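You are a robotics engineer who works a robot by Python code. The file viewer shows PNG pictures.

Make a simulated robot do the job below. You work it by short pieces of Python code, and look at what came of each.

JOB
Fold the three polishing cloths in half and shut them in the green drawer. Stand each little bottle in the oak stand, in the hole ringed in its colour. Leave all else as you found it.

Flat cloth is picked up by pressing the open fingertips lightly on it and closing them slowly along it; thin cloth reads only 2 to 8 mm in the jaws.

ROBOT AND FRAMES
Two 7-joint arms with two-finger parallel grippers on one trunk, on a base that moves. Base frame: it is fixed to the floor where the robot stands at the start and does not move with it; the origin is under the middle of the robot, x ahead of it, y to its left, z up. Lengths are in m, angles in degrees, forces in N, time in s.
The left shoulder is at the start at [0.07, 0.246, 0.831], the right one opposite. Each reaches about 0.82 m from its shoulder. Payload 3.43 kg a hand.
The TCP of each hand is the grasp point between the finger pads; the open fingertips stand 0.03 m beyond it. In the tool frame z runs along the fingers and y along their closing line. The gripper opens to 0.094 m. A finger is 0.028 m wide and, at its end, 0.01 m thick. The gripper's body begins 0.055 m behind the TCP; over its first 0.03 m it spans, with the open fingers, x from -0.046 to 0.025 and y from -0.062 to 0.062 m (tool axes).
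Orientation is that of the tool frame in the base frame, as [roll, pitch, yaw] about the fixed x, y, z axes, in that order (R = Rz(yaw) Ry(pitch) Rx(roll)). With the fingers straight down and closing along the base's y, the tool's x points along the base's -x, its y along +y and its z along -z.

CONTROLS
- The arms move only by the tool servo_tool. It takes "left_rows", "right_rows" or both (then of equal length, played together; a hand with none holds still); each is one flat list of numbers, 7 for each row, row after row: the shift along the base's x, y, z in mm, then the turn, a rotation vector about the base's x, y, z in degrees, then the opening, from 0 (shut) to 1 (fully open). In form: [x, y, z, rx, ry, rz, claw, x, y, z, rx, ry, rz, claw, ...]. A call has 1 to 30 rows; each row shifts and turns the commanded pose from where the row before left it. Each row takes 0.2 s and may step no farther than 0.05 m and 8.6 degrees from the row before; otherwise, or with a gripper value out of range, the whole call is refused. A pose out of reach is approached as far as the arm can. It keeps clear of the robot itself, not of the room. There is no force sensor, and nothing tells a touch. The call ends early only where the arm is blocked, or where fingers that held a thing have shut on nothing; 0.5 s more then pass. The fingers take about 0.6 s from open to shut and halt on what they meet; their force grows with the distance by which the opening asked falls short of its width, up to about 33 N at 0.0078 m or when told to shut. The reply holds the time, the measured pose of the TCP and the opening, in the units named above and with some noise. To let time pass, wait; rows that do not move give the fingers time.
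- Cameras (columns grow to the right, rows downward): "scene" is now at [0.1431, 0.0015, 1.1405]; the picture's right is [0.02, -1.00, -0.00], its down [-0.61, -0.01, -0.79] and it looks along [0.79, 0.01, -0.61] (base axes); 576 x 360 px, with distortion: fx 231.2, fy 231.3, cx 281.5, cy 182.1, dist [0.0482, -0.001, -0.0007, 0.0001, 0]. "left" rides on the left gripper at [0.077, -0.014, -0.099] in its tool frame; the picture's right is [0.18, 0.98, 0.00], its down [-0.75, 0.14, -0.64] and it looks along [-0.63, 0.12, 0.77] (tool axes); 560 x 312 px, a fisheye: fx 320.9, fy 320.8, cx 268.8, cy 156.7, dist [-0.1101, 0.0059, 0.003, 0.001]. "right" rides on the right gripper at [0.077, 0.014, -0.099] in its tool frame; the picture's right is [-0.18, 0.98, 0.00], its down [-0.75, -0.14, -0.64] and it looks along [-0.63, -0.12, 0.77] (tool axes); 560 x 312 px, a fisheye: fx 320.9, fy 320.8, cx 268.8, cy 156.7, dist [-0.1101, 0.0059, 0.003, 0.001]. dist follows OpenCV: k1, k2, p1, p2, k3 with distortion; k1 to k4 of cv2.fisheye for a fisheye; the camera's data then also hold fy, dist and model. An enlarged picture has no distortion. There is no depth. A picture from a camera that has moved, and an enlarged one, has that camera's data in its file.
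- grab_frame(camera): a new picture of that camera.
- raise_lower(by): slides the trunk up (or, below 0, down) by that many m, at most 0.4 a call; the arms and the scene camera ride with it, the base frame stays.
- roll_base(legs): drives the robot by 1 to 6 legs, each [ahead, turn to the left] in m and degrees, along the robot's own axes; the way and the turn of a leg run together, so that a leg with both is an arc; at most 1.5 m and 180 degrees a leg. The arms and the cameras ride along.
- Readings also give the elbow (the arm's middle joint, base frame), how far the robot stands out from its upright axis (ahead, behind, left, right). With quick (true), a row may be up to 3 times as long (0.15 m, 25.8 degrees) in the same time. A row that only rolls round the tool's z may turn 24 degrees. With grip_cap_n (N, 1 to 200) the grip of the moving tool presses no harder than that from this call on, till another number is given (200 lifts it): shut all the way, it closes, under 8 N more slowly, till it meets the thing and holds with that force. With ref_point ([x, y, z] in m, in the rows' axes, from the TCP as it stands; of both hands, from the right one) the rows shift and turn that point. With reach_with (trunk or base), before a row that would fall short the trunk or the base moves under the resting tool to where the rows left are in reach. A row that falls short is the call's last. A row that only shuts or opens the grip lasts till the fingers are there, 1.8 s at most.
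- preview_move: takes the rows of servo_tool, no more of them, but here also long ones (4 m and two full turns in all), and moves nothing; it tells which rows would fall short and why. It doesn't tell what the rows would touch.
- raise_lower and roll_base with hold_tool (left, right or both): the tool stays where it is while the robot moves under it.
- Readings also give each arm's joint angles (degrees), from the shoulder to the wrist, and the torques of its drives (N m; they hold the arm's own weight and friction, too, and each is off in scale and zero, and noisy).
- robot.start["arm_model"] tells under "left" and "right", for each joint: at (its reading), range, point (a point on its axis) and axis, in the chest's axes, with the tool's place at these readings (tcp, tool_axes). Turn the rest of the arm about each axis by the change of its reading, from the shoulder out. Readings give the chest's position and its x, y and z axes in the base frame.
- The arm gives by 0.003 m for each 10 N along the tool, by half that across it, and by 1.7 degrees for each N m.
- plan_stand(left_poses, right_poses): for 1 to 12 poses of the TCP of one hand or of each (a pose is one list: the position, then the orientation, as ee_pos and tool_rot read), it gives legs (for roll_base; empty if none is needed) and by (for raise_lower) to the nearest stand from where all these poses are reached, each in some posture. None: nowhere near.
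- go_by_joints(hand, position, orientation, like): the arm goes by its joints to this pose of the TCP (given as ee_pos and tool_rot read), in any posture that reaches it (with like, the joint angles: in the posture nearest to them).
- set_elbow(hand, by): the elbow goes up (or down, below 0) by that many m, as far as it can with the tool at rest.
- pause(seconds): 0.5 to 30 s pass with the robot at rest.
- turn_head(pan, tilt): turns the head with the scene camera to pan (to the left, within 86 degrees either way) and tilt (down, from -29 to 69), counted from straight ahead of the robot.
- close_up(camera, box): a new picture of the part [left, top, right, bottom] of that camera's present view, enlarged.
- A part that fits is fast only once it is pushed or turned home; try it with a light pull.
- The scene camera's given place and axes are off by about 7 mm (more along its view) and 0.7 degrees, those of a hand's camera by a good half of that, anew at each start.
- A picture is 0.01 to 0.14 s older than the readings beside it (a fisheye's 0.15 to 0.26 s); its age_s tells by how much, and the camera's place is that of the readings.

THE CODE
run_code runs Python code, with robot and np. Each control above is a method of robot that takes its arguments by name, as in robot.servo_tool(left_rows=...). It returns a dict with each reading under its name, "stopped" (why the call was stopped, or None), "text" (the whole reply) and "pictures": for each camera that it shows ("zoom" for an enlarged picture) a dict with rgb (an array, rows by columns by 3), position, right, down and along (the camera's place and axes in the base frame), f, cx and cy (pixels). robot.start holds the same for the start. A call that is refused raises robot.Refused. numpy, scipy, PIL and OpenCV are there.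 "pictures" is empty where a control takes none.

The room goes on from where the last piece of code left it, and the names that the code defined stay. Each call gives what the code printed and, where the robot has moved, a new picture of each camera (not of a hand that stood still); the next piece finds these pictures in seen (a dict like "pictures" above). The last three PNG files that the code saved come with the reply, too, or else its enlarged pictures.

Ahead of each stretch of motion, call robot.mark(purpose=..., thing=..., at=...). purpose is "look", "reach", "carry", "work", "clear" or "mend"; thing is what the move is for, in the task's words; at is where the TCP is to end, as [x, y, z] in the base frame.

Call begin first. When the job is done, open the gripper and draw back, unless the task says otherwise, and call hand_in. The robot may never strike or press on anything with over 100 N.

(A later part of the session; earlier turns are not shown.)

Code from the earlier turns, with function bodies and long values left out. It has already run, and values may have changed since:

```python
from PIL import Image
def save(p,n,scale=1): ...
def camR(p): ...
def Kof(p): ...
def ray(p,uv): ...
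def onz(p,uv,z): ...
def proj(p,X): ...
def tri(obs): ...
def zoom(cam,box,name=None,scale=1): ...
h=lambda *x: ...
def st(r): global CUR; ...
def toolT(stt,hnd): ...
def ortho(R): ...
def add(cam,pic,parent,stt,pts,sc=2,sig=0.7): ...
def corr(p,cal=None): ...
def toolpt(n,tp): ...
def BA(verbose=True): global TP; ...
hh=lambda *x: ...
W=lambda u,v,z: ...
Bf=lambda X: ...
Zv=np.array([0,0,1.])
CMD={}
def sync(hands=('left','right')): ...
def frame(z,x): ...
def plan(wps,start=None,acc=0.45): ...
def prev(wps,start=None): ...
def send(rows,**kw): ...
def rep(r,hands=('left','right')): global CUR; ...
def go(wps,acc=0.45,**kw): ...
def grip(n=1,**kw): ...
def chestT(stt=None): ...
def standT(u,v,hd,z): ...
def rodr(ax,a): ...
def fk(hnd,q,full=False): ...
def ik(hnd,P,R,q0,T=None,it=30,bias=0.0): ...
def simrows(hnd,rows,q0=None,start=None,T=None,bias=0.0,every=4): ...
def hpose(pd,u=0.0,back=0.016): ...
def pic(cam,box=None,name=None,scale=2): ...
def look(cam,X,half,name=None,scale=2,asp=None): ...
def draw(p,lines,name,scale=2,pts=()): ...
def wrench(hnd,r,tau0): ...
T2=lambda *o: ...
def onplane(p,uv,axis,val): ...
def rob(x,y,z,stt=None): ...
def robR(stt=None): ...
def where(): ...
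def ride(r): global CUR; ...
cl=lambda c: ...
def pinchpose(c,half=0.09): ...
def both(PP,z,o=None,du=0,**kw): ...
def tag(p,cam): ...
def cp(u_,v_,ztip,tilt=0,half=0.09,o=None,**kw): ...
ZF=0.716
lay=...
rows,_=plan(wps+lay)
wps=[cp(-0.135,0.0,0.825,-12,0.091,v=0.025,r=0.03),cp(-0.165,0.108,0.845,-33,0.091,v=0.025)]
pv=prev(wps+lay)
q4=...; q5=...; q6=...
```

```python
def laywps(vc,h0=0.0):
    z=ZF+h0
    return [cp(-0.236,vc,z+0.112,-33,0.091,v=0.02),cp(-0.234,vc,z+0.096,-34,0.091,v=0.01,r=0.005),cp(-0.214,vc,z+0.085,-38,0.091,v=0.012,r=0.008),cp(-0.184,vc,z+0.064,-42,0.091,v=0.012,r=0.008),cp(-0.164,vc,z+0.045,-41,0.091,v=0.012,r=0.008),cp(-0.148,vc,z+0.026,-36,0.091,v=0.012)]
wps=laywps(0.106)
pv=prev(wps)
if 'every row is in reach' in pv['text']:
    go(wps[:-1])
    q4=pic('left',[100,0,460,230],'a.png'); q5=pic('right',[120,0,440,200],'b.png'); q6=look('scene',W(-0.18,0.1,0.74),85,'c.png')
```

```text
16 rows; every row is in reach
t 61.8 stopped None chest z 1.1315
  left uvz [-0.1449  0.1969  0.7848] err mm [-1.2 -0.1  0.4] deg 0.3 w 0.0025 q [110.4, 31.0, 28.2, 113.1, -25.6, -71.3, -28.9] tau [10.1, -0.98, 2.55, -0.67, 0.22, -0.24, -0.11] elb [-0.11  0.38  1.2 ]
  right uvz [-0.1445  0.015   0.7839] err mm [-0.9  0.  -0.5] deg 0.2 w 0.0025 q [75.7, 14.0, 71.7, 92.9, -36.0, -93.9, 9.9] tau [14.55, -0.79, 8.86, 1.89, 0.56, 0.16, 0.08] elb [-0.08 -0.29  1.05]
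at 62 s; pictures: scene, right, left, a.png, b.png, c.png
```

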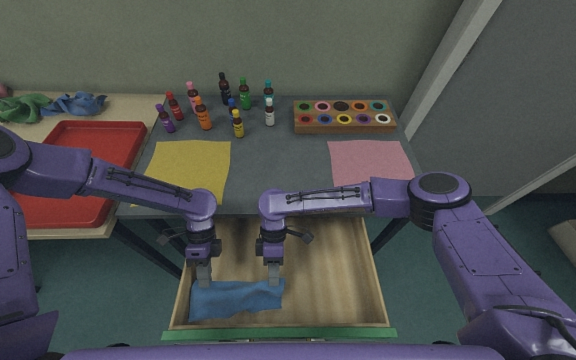

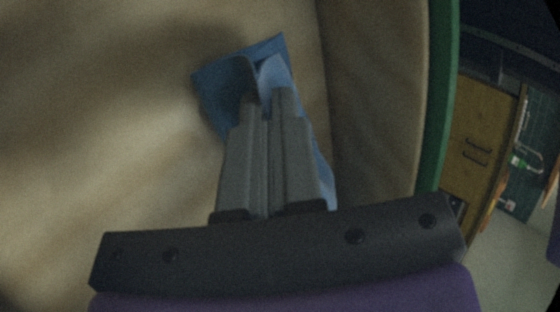

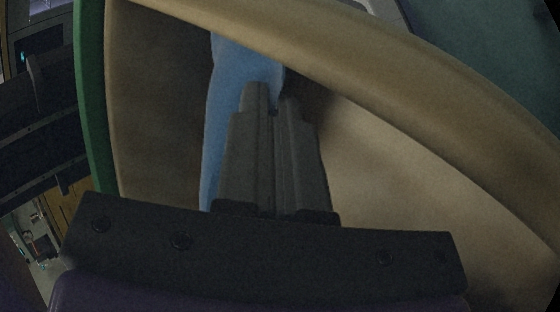

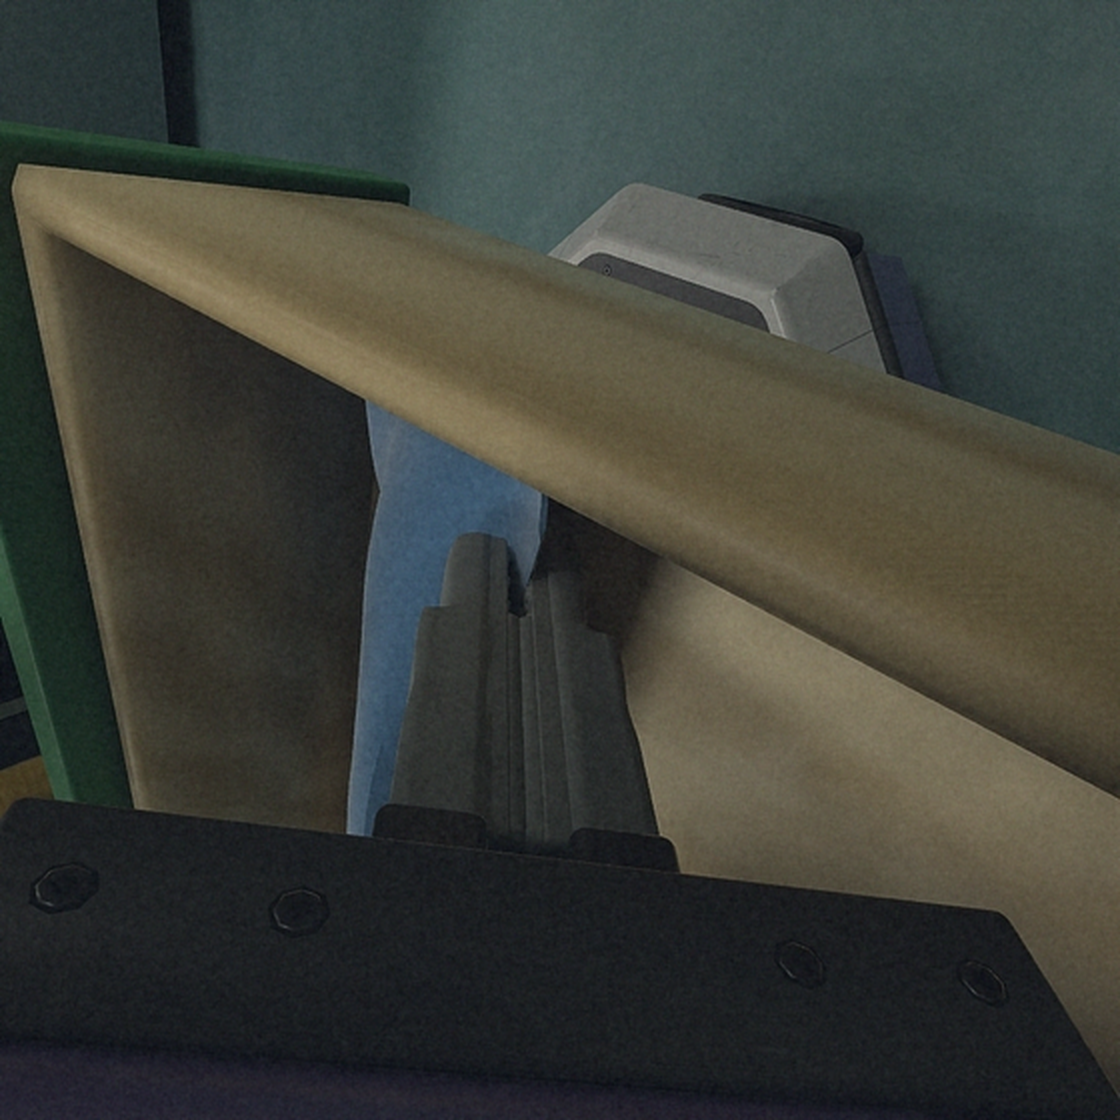

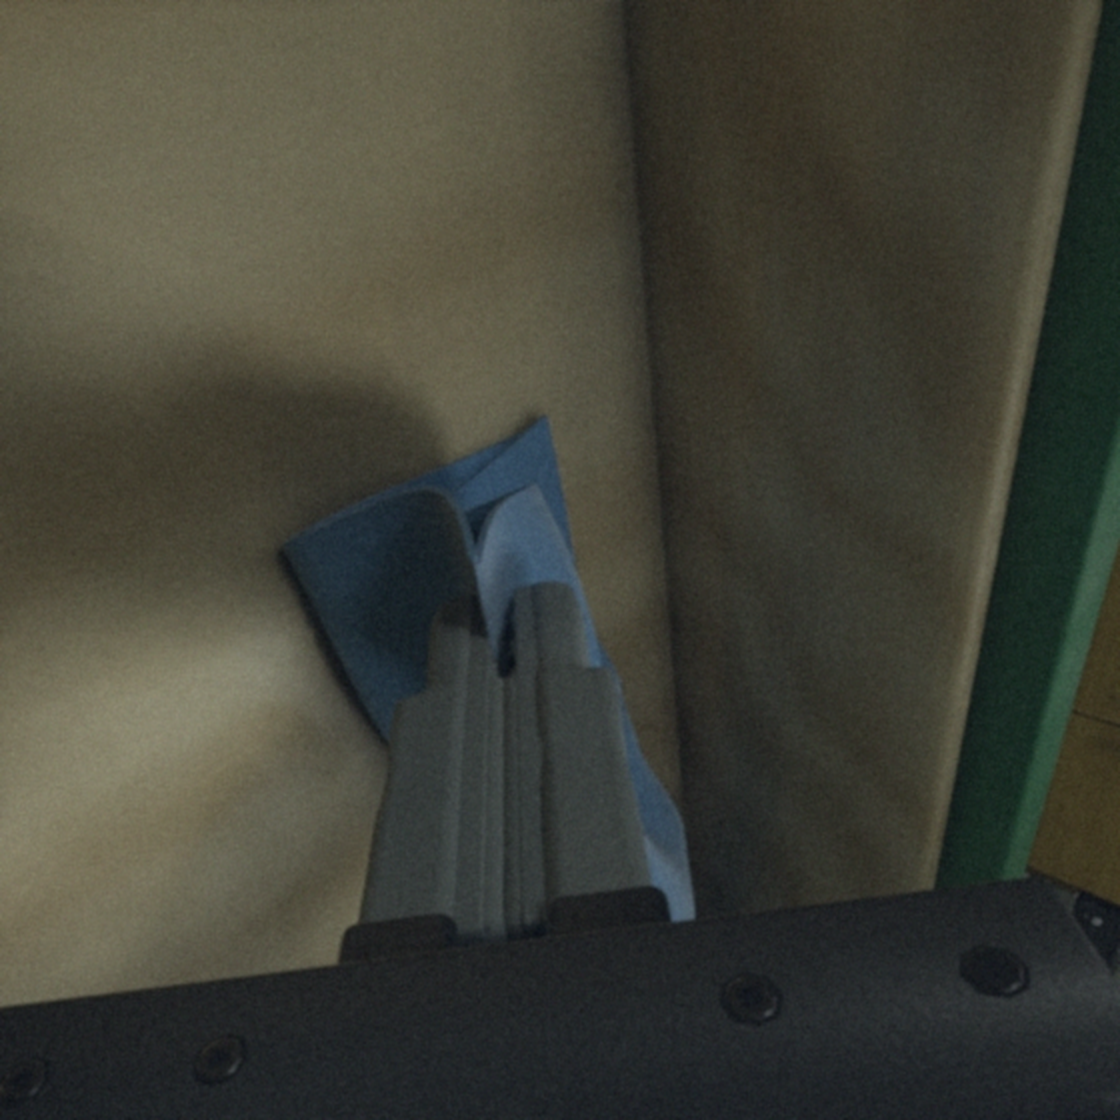

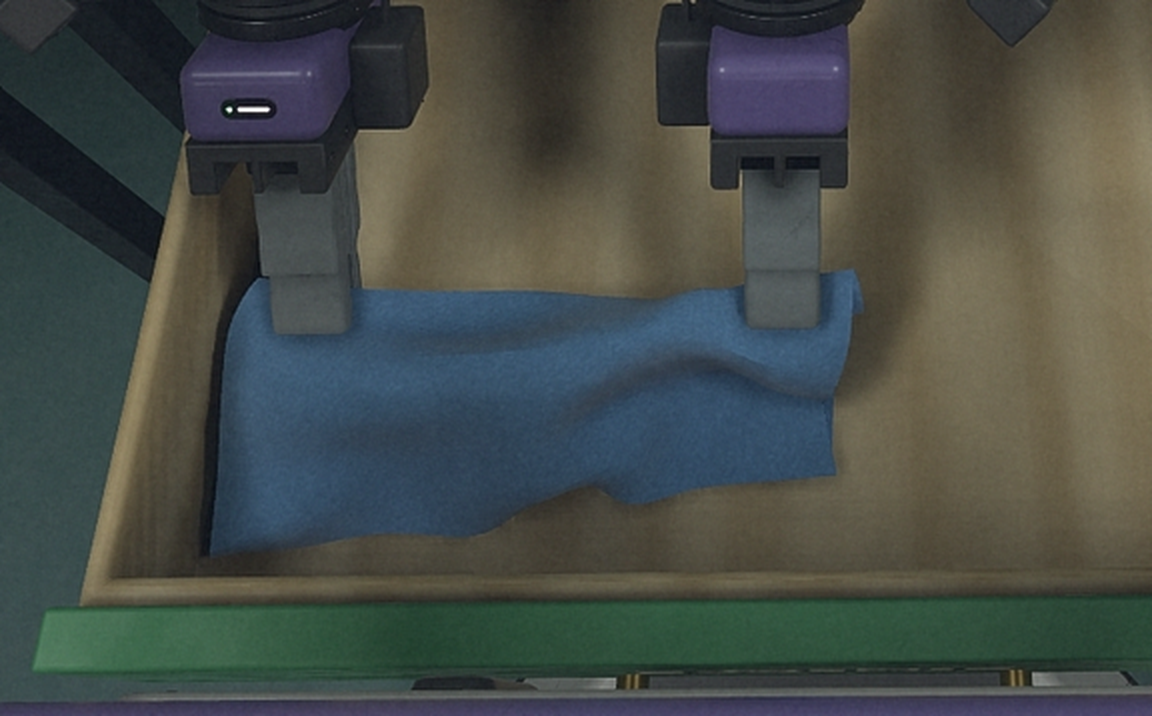

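```python
print('R corner',T2((q5,(545,415)),(q6,(836,474))),'L top corner',onplane(q6,hh(211,555),0,-0.255))
wps=[cp(-0.143,0.106,ZF+0.032,-35,0.091,v=0.012,r=0.008),cp(-0.127,0.106,ZF+0.018,-28,0.091,v=0.012)]
pv=prev(wps)
if 'every row is in reach' in pv['text']:
    go(wps)
    q5=pic('right',[140,0,440,180],'b.png'); q6=look('scene',W(-0.18,0.1,0.74),75,'c.png')
```

```text
R corner (array([-0.2169, -0.0054,  0.7164]), array([0., 0.])) L top corner [-0.255   0.1861  0.8676]
5 rows; every row is in reach
t 63.6 stopped None chest z 1.1309
  left uvz [-0.1132  0.1967  0.7614] err mm [-0.8 -0.3  0. ] deg 0.2 w 0.0025 q [111.3, 30.3, 27.3, 114.0, -39.8, -58.8, -27.1] tau [10.98, -0.47, 3.52, 0.28, 0.1, -0.13, -0.11] elb [-0.11  0.38  1.2 ]
  right uvz [-0.1129  0.0149  0.761 ] err mm [-0.4 -0.1 -0.4] deg 0.2 w 0.0025 q [76.9, 13.7, 70.6, 93.7, -50.0, -88.0, 11.1] tau [14.91, -0.65, 8.34, 2.32, 0.41, 0.14, 0.0] elb [-0.08 -0.29  1.06]
at 64 s; pictures: scene, right, left, b.png, c.png
```

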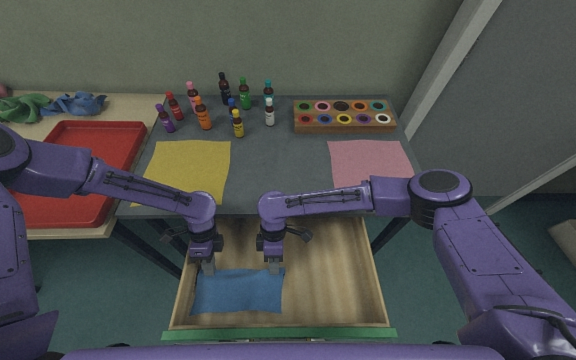

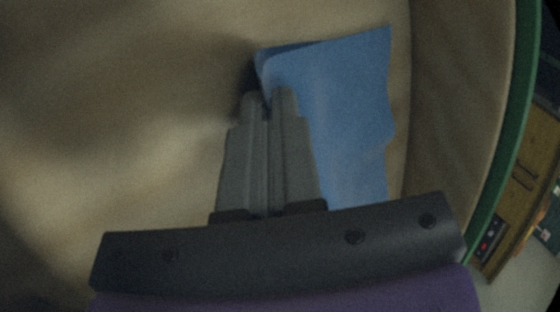

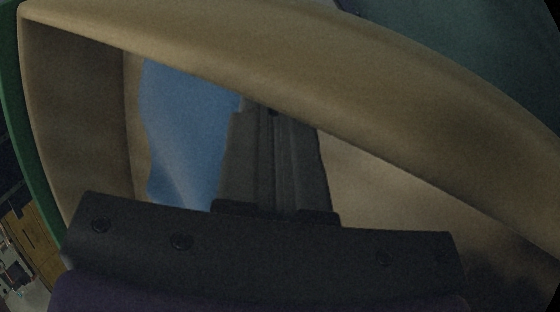

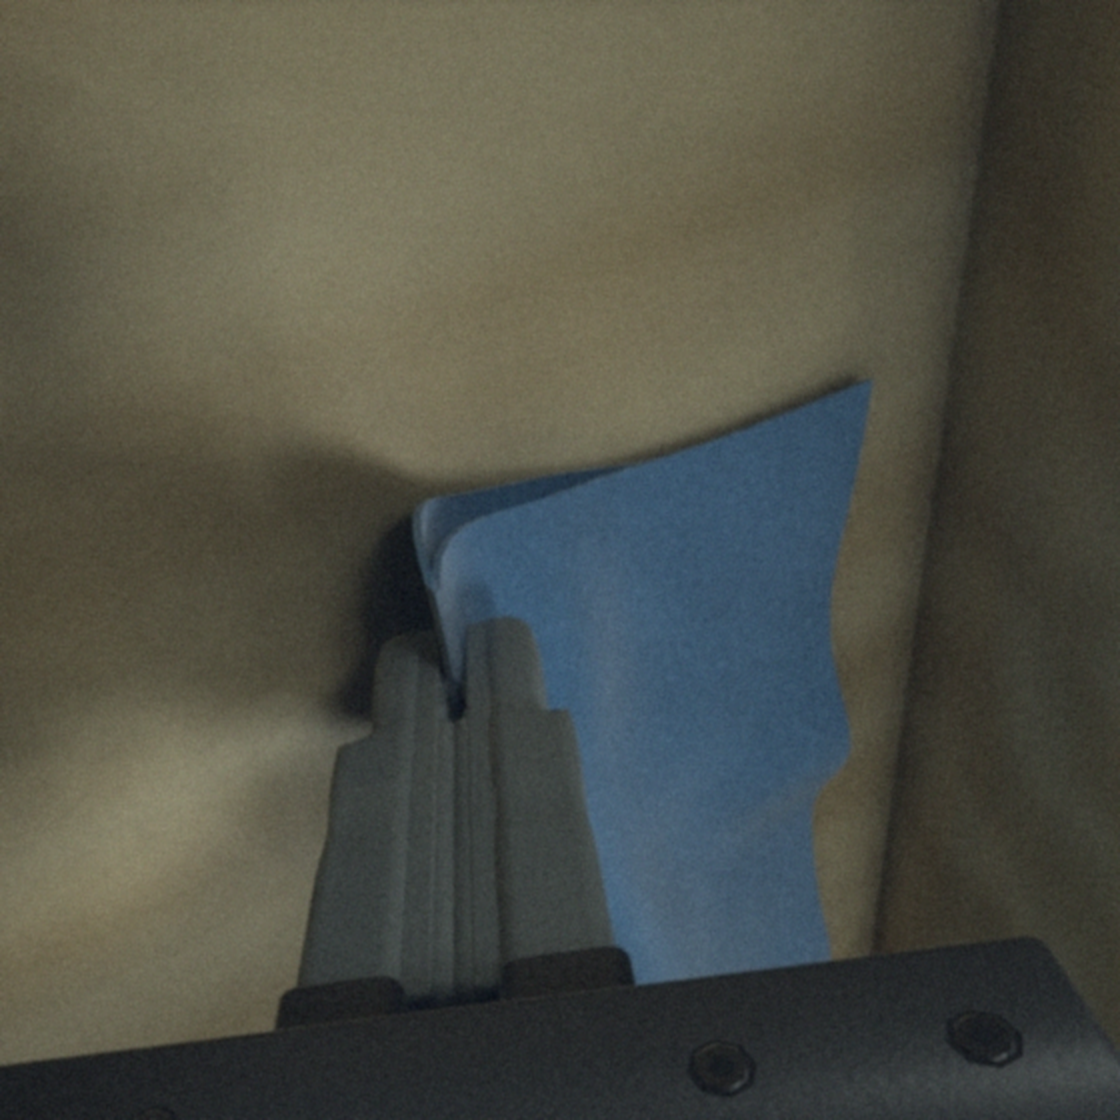

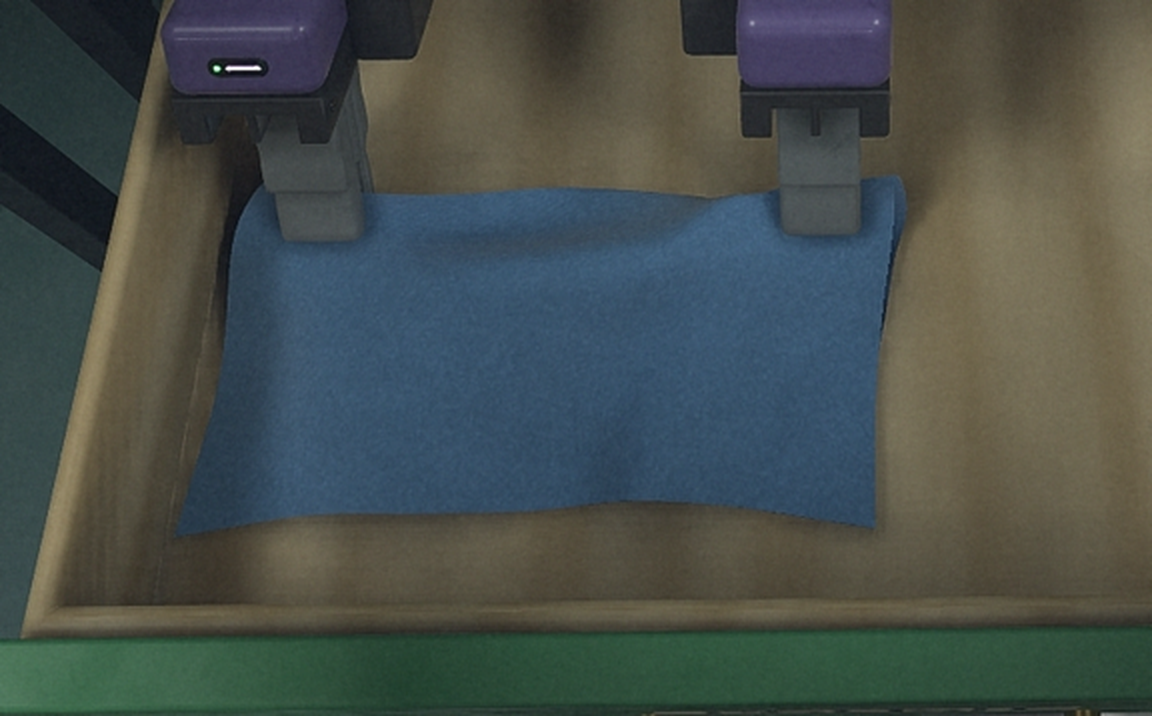

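```python
def relwps(vc,h0=0.0):
    z=ZF+h0
    return [cp(-0.126,vc,z+0.020,-27,0.091,0.36,g=0.12),cp(-0.112,vc,z+0.055,-15,0.091,0.40,v=0.015,r=0.015),cp(-0.10,vc,0.86,0,0.091,0.5,v=0.035,r=0.04)]
wps=relwps(0.106)+[cp(0.04,0.0,0.97,0,0.091,0.64)]
pv=prev(wps)
if 'every row is in reach' in pv['text']:
    robot.mark(purpose='clear',thing='blue polishing cloth',at=list(wps[-1]['left'][0]))
    go(wps)
    q6=look('scene',W(-0.18,0.1,0.73),65,'a.png'); q4=look('left',W(-0.18,0.1,0.73),90,'b.png'); q5=look('right',W(-0.18,0.1,0.73),90,'c.png')
```

```text
15 rows; every row is in reach
t 67.1 stopped None chest z 1.1307
  left uvz [0.0391 0.0906 1.0004] err mm [-0.9 -0.4 -0.6] deg 0.2 w 0.0605 q [140.2, 19.4, 42.4, 105.0, -24.5, -72.5, -16.7] tau [10.83, 0.76, 4.27, -4.17, -0.08, 0.08, -0.05] elb [-0.16  0.32  1.33]
  right uvz [ 0.0395 -0.0912  1.001 ] err mm [-0.5 -0.2  0. ] deg 0.1 w 0.0605 q [108.3, 34.6, 79.2, 104.3, -42.7, -104.2, 10.4] tau [16.04, 0.16, 9.32, -1.89, 0.15, 0.07, -0.05] elb [-0.11 -0.39  1.21]
at 67 s; pictures: scene, right, left, a.png, b.png, c.png
```

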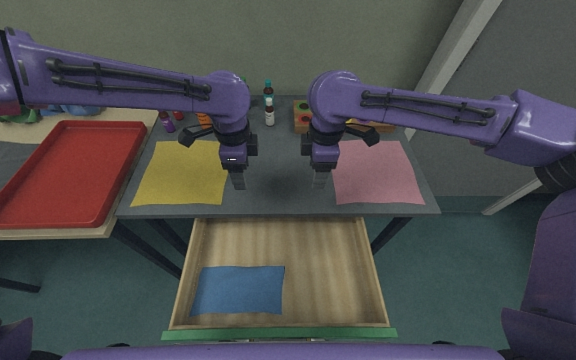

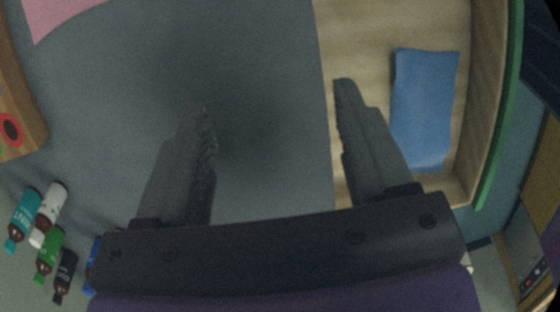

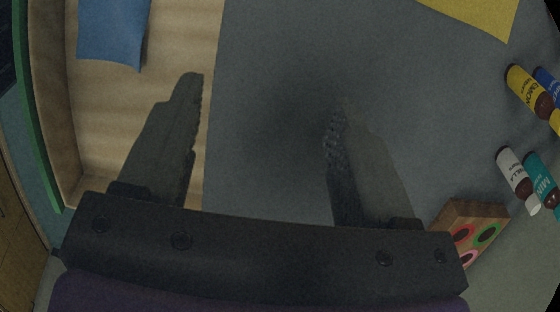

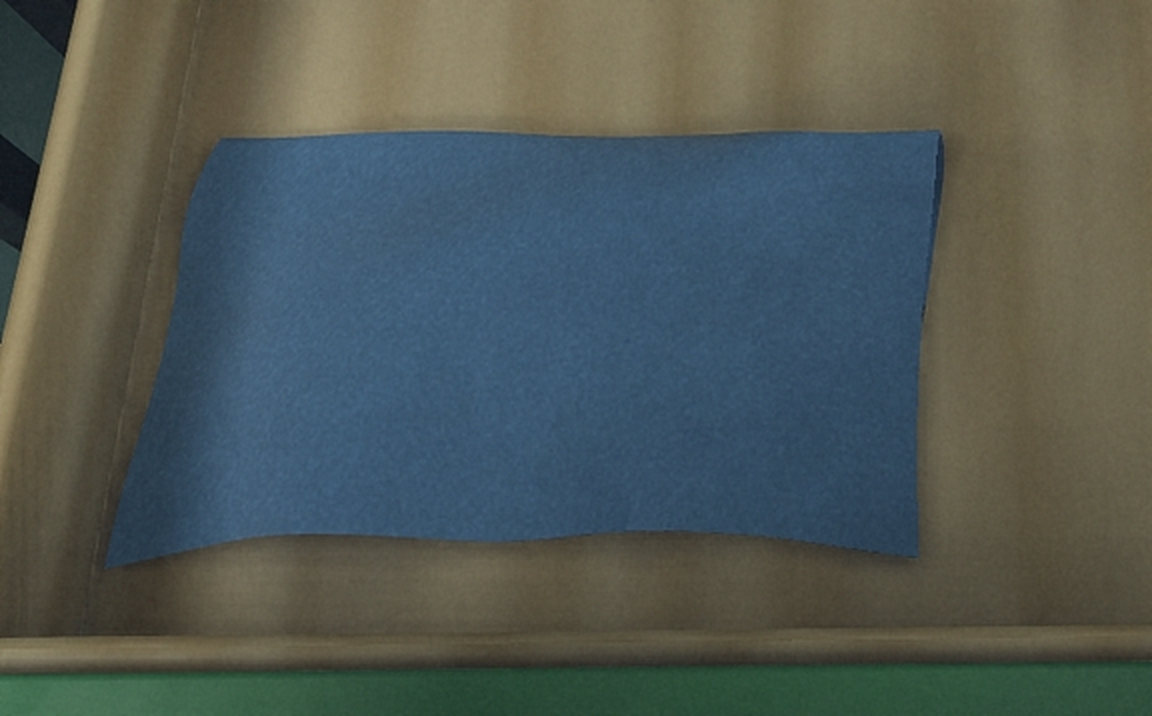

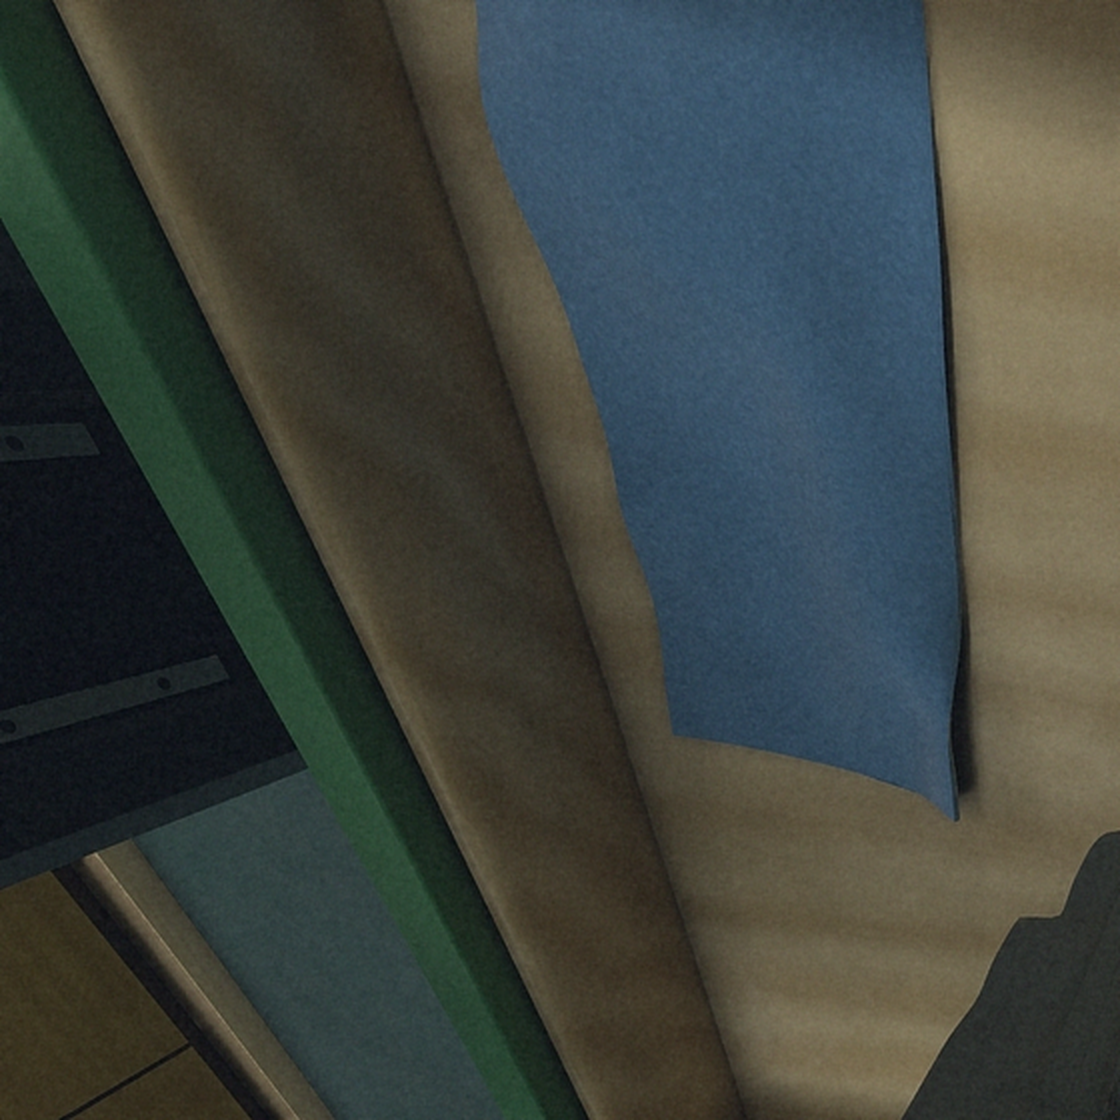

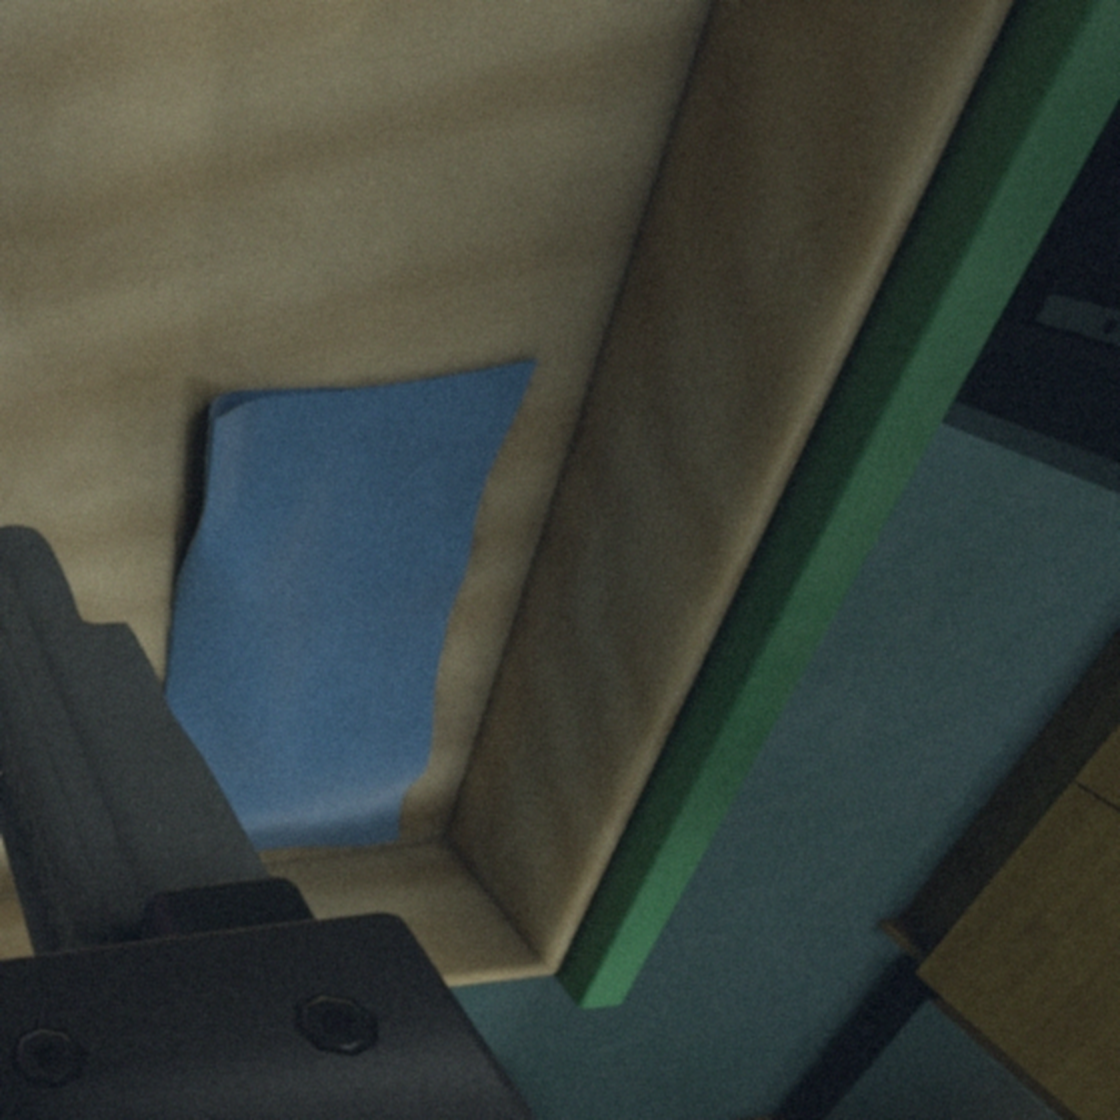

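```python
print('top R corner',T2((q6,(918,556)),(q4,(675,735)),(q5,(535,360))))
print('fold R',T2((q6,(940,131)),(q4,(957,821)),(q5,(211,408))))
print('top L corner',T2((q6,(105,569)),(q5,(399,838))))
print('fold L',onplane(q6,hh(220,138),2,0.725),onplane(q6,hh(570,136),2,0.725),onplane(q6,hh(570,536),2,0.72))
q7=look('right',W(-0.18,0.2,0.72),35,'a.png'); q8=look('scene',W(-0.18,0.2,0.72),45,'b.png'); q9=pic('left',[0,0,200,30],'c.png')
```

```text
top R corner (array([-0.2307, -0.0065,  0.7173]), array([0.0014, 0.0017, 0.0004]))
fold R (array([-0.1111, -0.0158,  0.7319]), array([0.002 , 0.0014, 0.0008]))
top L corner (array([-0.2326,  0.2368,  0.7152]), array([0.0003, 0.0003]))
fold L [-0.11    0.2226  0.725 ] [-0.1103  0.1078  0.725 ] [-0.2256  0.0986  0.72  ]
at 67 s; pictures: a.png, b.png, c.png
```

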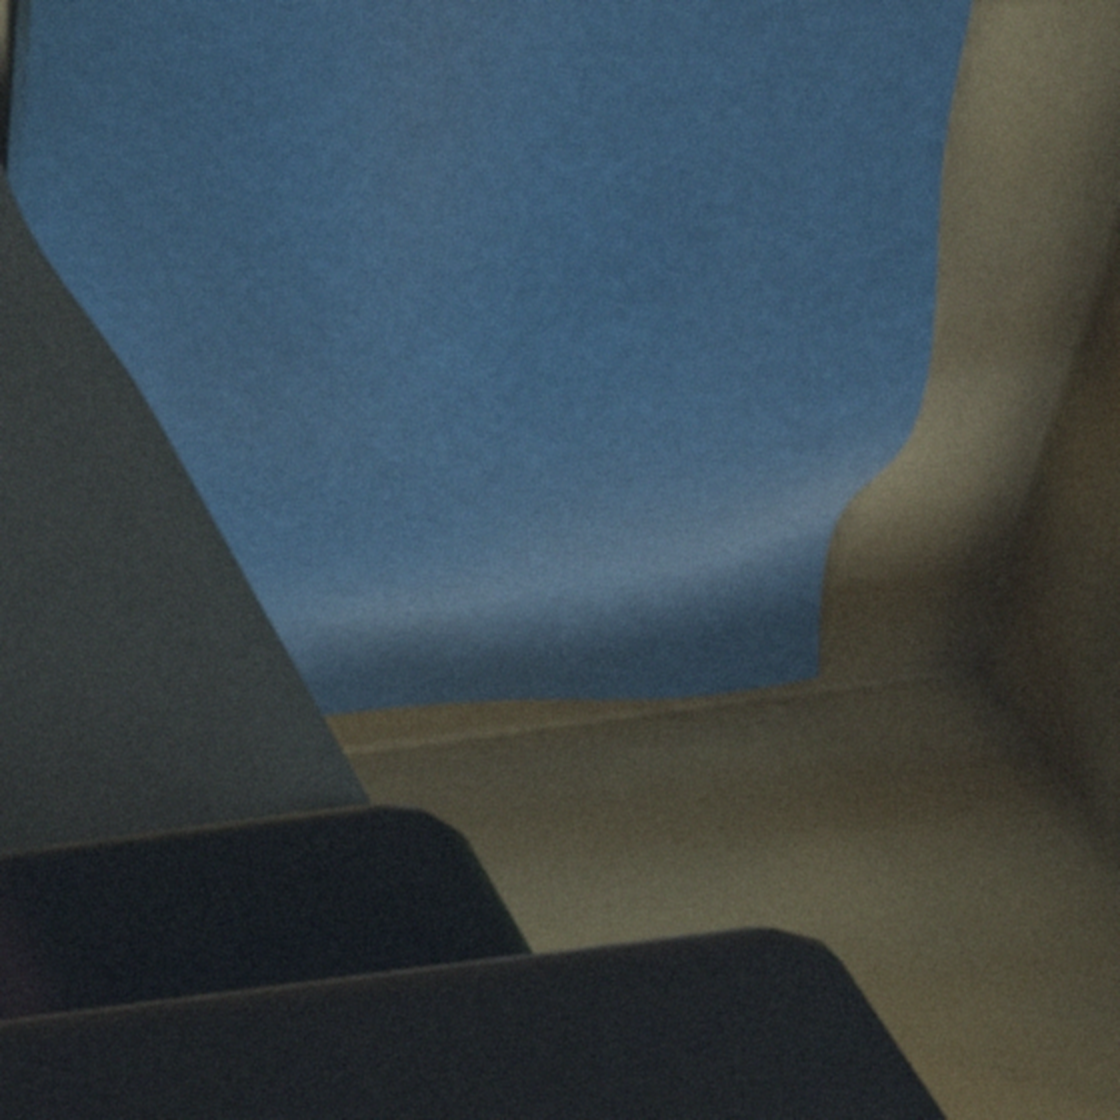

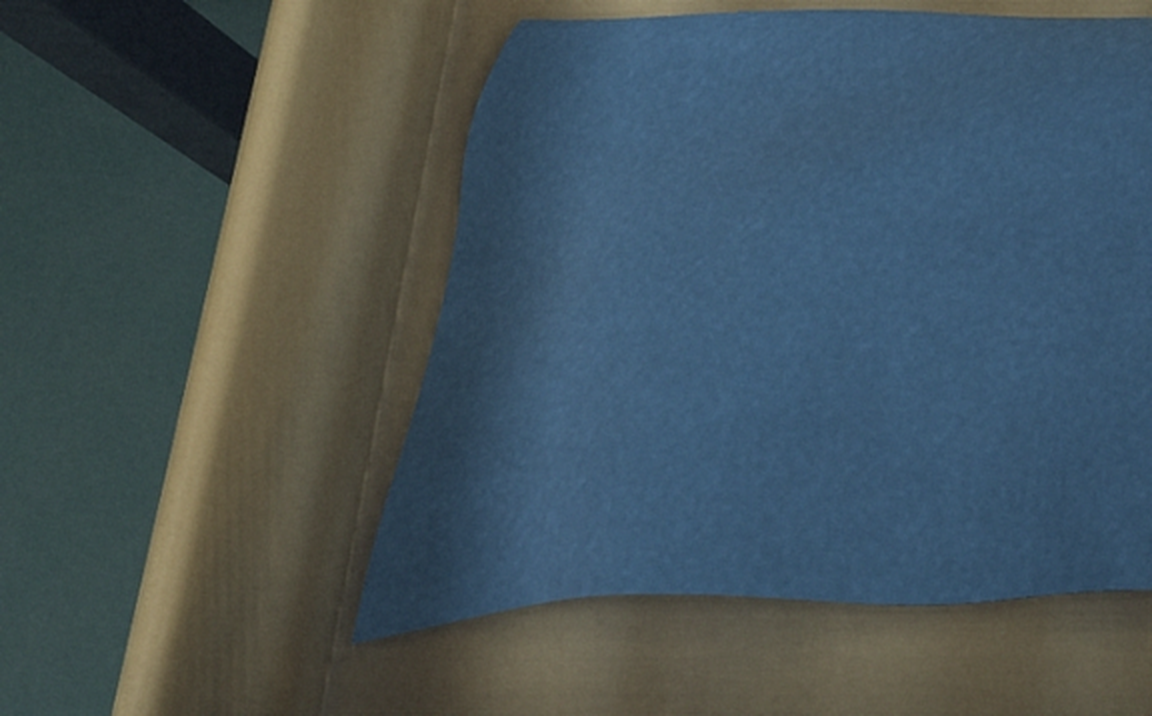

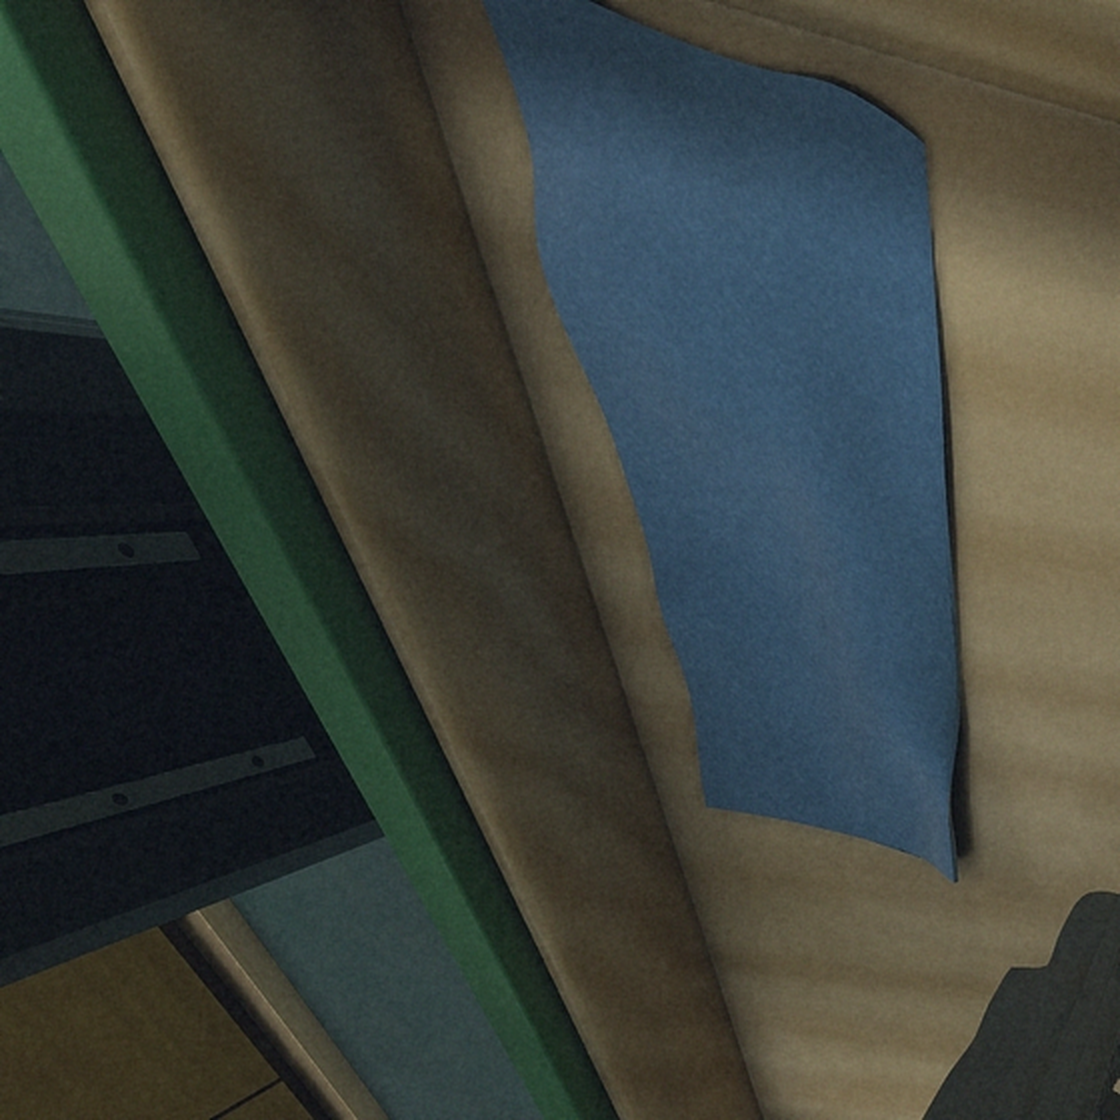

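```python
import os
print(sorted(os.listdir('.'))[-60:])
```

```text
['.link', '.mark', '.new', '.shown', 'a.png', 'b.png', 'c.png', 'now.json', 'pics', 'printed.txt', 'z0.png', 'z1.png', 'z2.png']
at 67 s; pictures: none, as the robot has not moved
```

```python
print(sorted(os.listdir('pics'))[-50:])
```

```text
['144_left.json', '144_left.png', '144_right.json', '144_right.png', '144_scene.json', '144_scene.png', '147_right.json', '147_right.png', '148_zoom.json', '148_zoom.png', '149_scene.json', '149_scene.png', '150_zoom.json', '150_zoom.png', '151_left.json', '151_left.png', '151_right.json', '151_right.png', '151_scene.json', '151_scene.png', '154_scene.json', '154_scene.png', '155_zoom.json', '155_zoom.png', '156_left.json', '156_left.png', '157_zoom.json', '157_zoom.png', '158_right.json', '158_right.png', '159_zoom.json', '159_zoom.png', '160_left.json', '160_left.png', '160_right.json', '160_right.png', '160_scene.json', '160_scene.png', '161_right.json', '161_right.png', '162_zoom.json', '162_zoom.png', '163_scene.json', '163_scene.png', '164_zoom.json', '164_zoom.png', '165_left.json', '165_left.png', '166_zoom.json', '166_zoom.png']
at 67 s; pictures: none, as the robot has not moved
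```

```python
fs=sorted(f for f in os.listdir('pics') if f.endswith('zoom.png')); print(fs[-14:])
def brt(f,box,s=6,g=0.55):
    im=np.asarray(Image.open('pics/'+f).convert('RGB').crop(box).resize(((box[2]-box[0])*s,(box[3]-box[1])*s),Image.BICUBIC))/255.
    return (np.clip(im**g*1.15,0,1)*255).astype(np.uint8)
A_=brt(fs[-9],(80,120,180,295)); B_=brt(fs[-7],(70,85,170,285),5)
Image.fromarray(A_).save('a.png'); Image.fromarray(B_).save('b.png')
```

```text
['130_zoom.png', '132_zoom.png', '134_zoom.png', '139_zoom.png', '141_zoom.png', '143_zoom.png', '148_zoom.png', '150_zoom.png', '155_zoom.png', '157_zoom.png', '159_zoom.png', '162_zoom.png', '164_zoom.png', '166_zoom.png']
at 67 s; pictures: a.png, b.png
```

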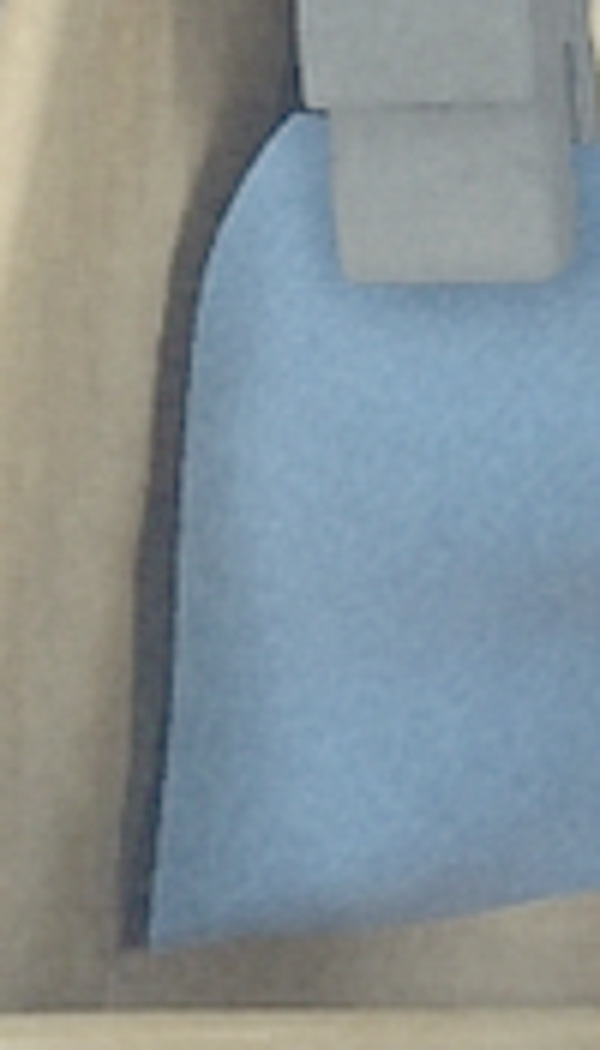

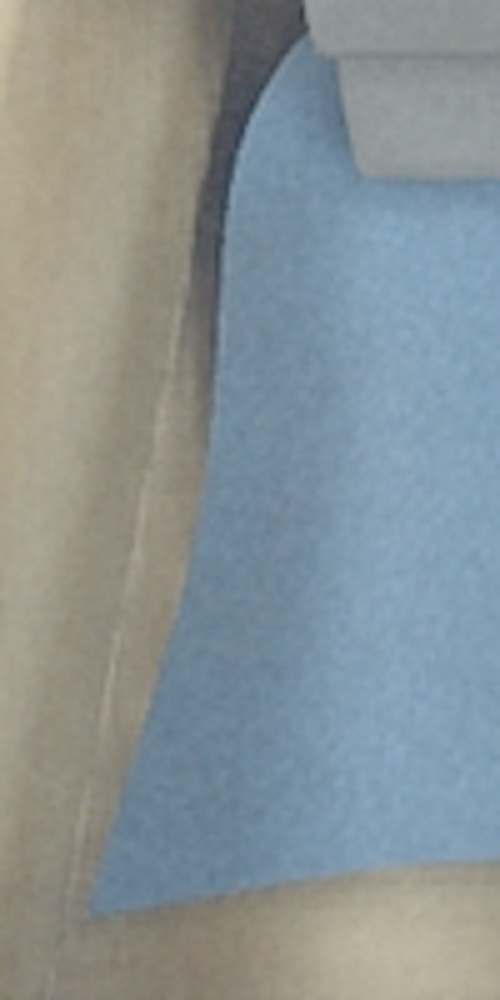

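```python
PP=pinchpose('p',0.105); print({k:Bf(v[0]) for k,v in PP.items()})
robot.mark(purpose='reach',thing='pink polishing cloth',at=list(PP['left'][0]+Zv*0.879))
r=robot.roll_base(legs=[[0.0,float(-16-where()[2])]]); ride(r)
wps=[both(PP,0.925,0.64,r=0.025),both(PP,0.887,v=0.02,r=0.002),both(PP,0.8792,v=0.005)]
def shift(PP,k): return dict(PP)
pv=prev(wps)
rows,_=plan(wps); simrows('left',rows['left']); simrows('right',rows['right'])
q1=look('scene',W(0.15,-0.29,0.85),75); draw(q1,[],'a.png',pts=cl('p')+[v[0]+Zv*0.849 for v in PP.values()])
```

```text
{'left': array([ 0.1539, -0.1867,  0.    ]), 'right': array([ 0.1531, -0.3967,  0.    ])}
stopped None where [ -0.4308   0.0014 -15.5776] chest [0.2638, -0.2746, 1.1307] [0.1, 54.9]
11 rows; every row is in reach
0 [ 0.05 -0.04  1.  ] [139.  18.  43. 103. -24. -72. -17.] 0.0 [-0.08  0.23  1.33]
4 [ 0.12 -0.14  0.95] [121.  -0.  43.  70. -18. -77. -13.] 0.0 [-0.05  0.13  1.26]
8 [ 0.15 -0.19  0.89] [103. -13.  41.  42. -16. -83. -12.] 0.0 [-0.05  0.06  1.17]
10 [ 0.15 -0.19  0.88] [102. -13.  40.  41. -16. -82. -13.] 0.0 [-0.05  0.06  1.17]
0 [ 0.   -0.22  1.  ] [ 108.   35.   79.  103.  -43. -104.    8.] 0.0 [-0.23 -0.46  1.2 ]
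4 [ 0.1  -0.34  0.95] [  96.   33.   83.   74.  -51. -106.  -26.] 0.0 [-0.21 -0.45  1.15]
8 [ 0.15 -0.4   0.89] [  87.   23.   86.   46.  -57. -101.  -50.] 0.0 [-0.18 -0.41  1.11]
10 [ 0.15 -0.4   0.88] [  86.   22.   85.   46.  -58. -100.  -51.] 0.0 [-0.18 -0.41  1.11]
at 69 s; pictures: scene, right, left, a.png
```

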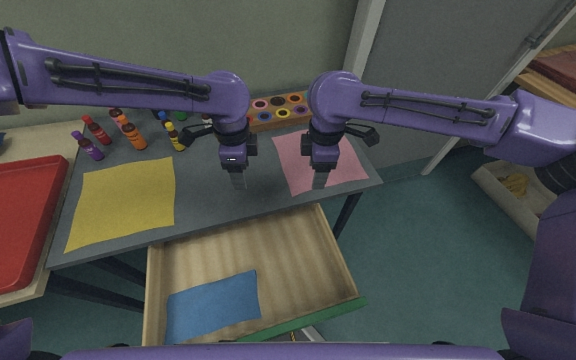

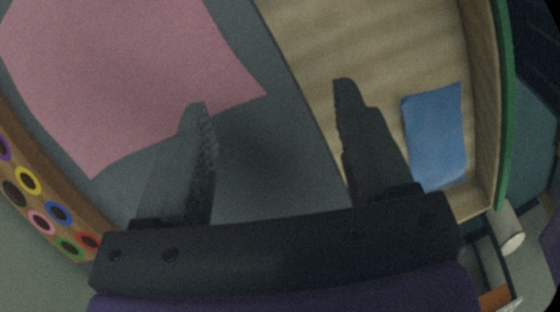

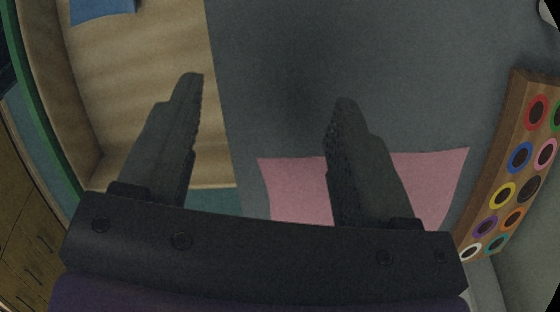

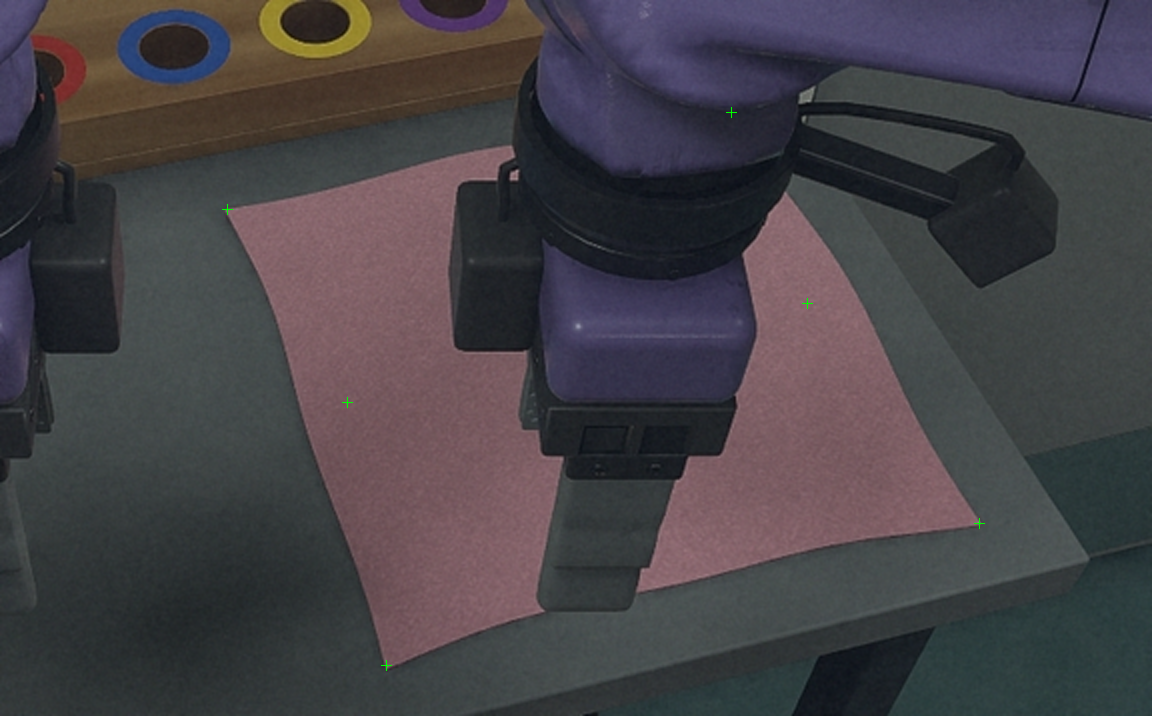

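```python
go(wps)
def pinch(n=14):
    rows={k:np.c_[np.zeros((n,2)),np.full(n,0.05),np.zeros((n,3)),np.linspace(CMD[k][2],0,n+1)[1:]] for k in CMD}
    rows={k:np.r_[v,np.zeros((1,7))] for k,v in rows.items()}
    r=send(rows)
    for k in CMD: CMD[k][0]=CMD[k][0]+Zv*0.00005*n; CMD[k][2]=0
    rep(r)
lag=[CUR[k+'_ee_pos'][2]-CMD[k][0][2] for k in CMD]; print(lag)
if min(lag)>0.0012:
    robot.mark(purpose='work',thing='pink polishing cloth: pinch the fold line',at=list(CMD['left'][0]))
    pinch()
q4=pic('left',[40,0,500,230],'a.png'); q5=pic('right',[40,0,500,230],'b.png'); q6=look('scene',W(0.15,-0.29,0.86),70,'c.png')
```

```text
t 71.4 stopped None chest z 1.1335
  left uvz [ 0.1537 -0.1866  0.882 ] err mm [-0.2  0.   2.8] deg 0.1 w 0.0605 q [102.2, -13.2, 39.5, 40.9, -15.4, -81.7, -13.0] tau [11.98, 0.88, 1.6, -3.12, 0.06, -0.11, -0.11] elb [-0.05  0.06  1.17]
  right uvz [ 0.153  -0.3966  0.8817] err mm [-0.1  0.   2.5] deg 0.1 w 0.0605 q [86.6, 22.1, 83.8, 45.3, -56.5, -99.0, -52.0] tau [18.95, -0.65, 5.29, -0.26, 0.08, 0.16, -0.04] elb [-0.18 -0.41  1.11]
[np.float64(0.0028000000000000247), np.float64(0.0025000000000000577)]
t 76.7 stopped None chest z 1.1333
  left uvz [ 0.154  -0.1867  0.882 ] err mm [ 0.1 -0.   2.1] deg 0.4 w 0.0025 q [102.7, -12.9, 39.4, 41.9, -15.6, -80.6, -13.0] tau [12.88, 2.3, 1.27, -3.26, -0.09, -0.3, -0.02] elb [-0.05  0.06  1.17]
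  right uvz [ 0.1523 -0.3963  0.8818] err mm [-0.9  0.4  1.9] deg 0.2 w 0.0025 q [86.8, 22.6, 83.5, 46.3, -56.6, -98.8, -51.6] tau [20.32, 0.55, 6.22, -0.23, 0.03, 0.05, 0.01] elb [-0.18 -0.41  1.11]
at 77 s; pictures: scene, right, left, a.png, b.png, c.png
```

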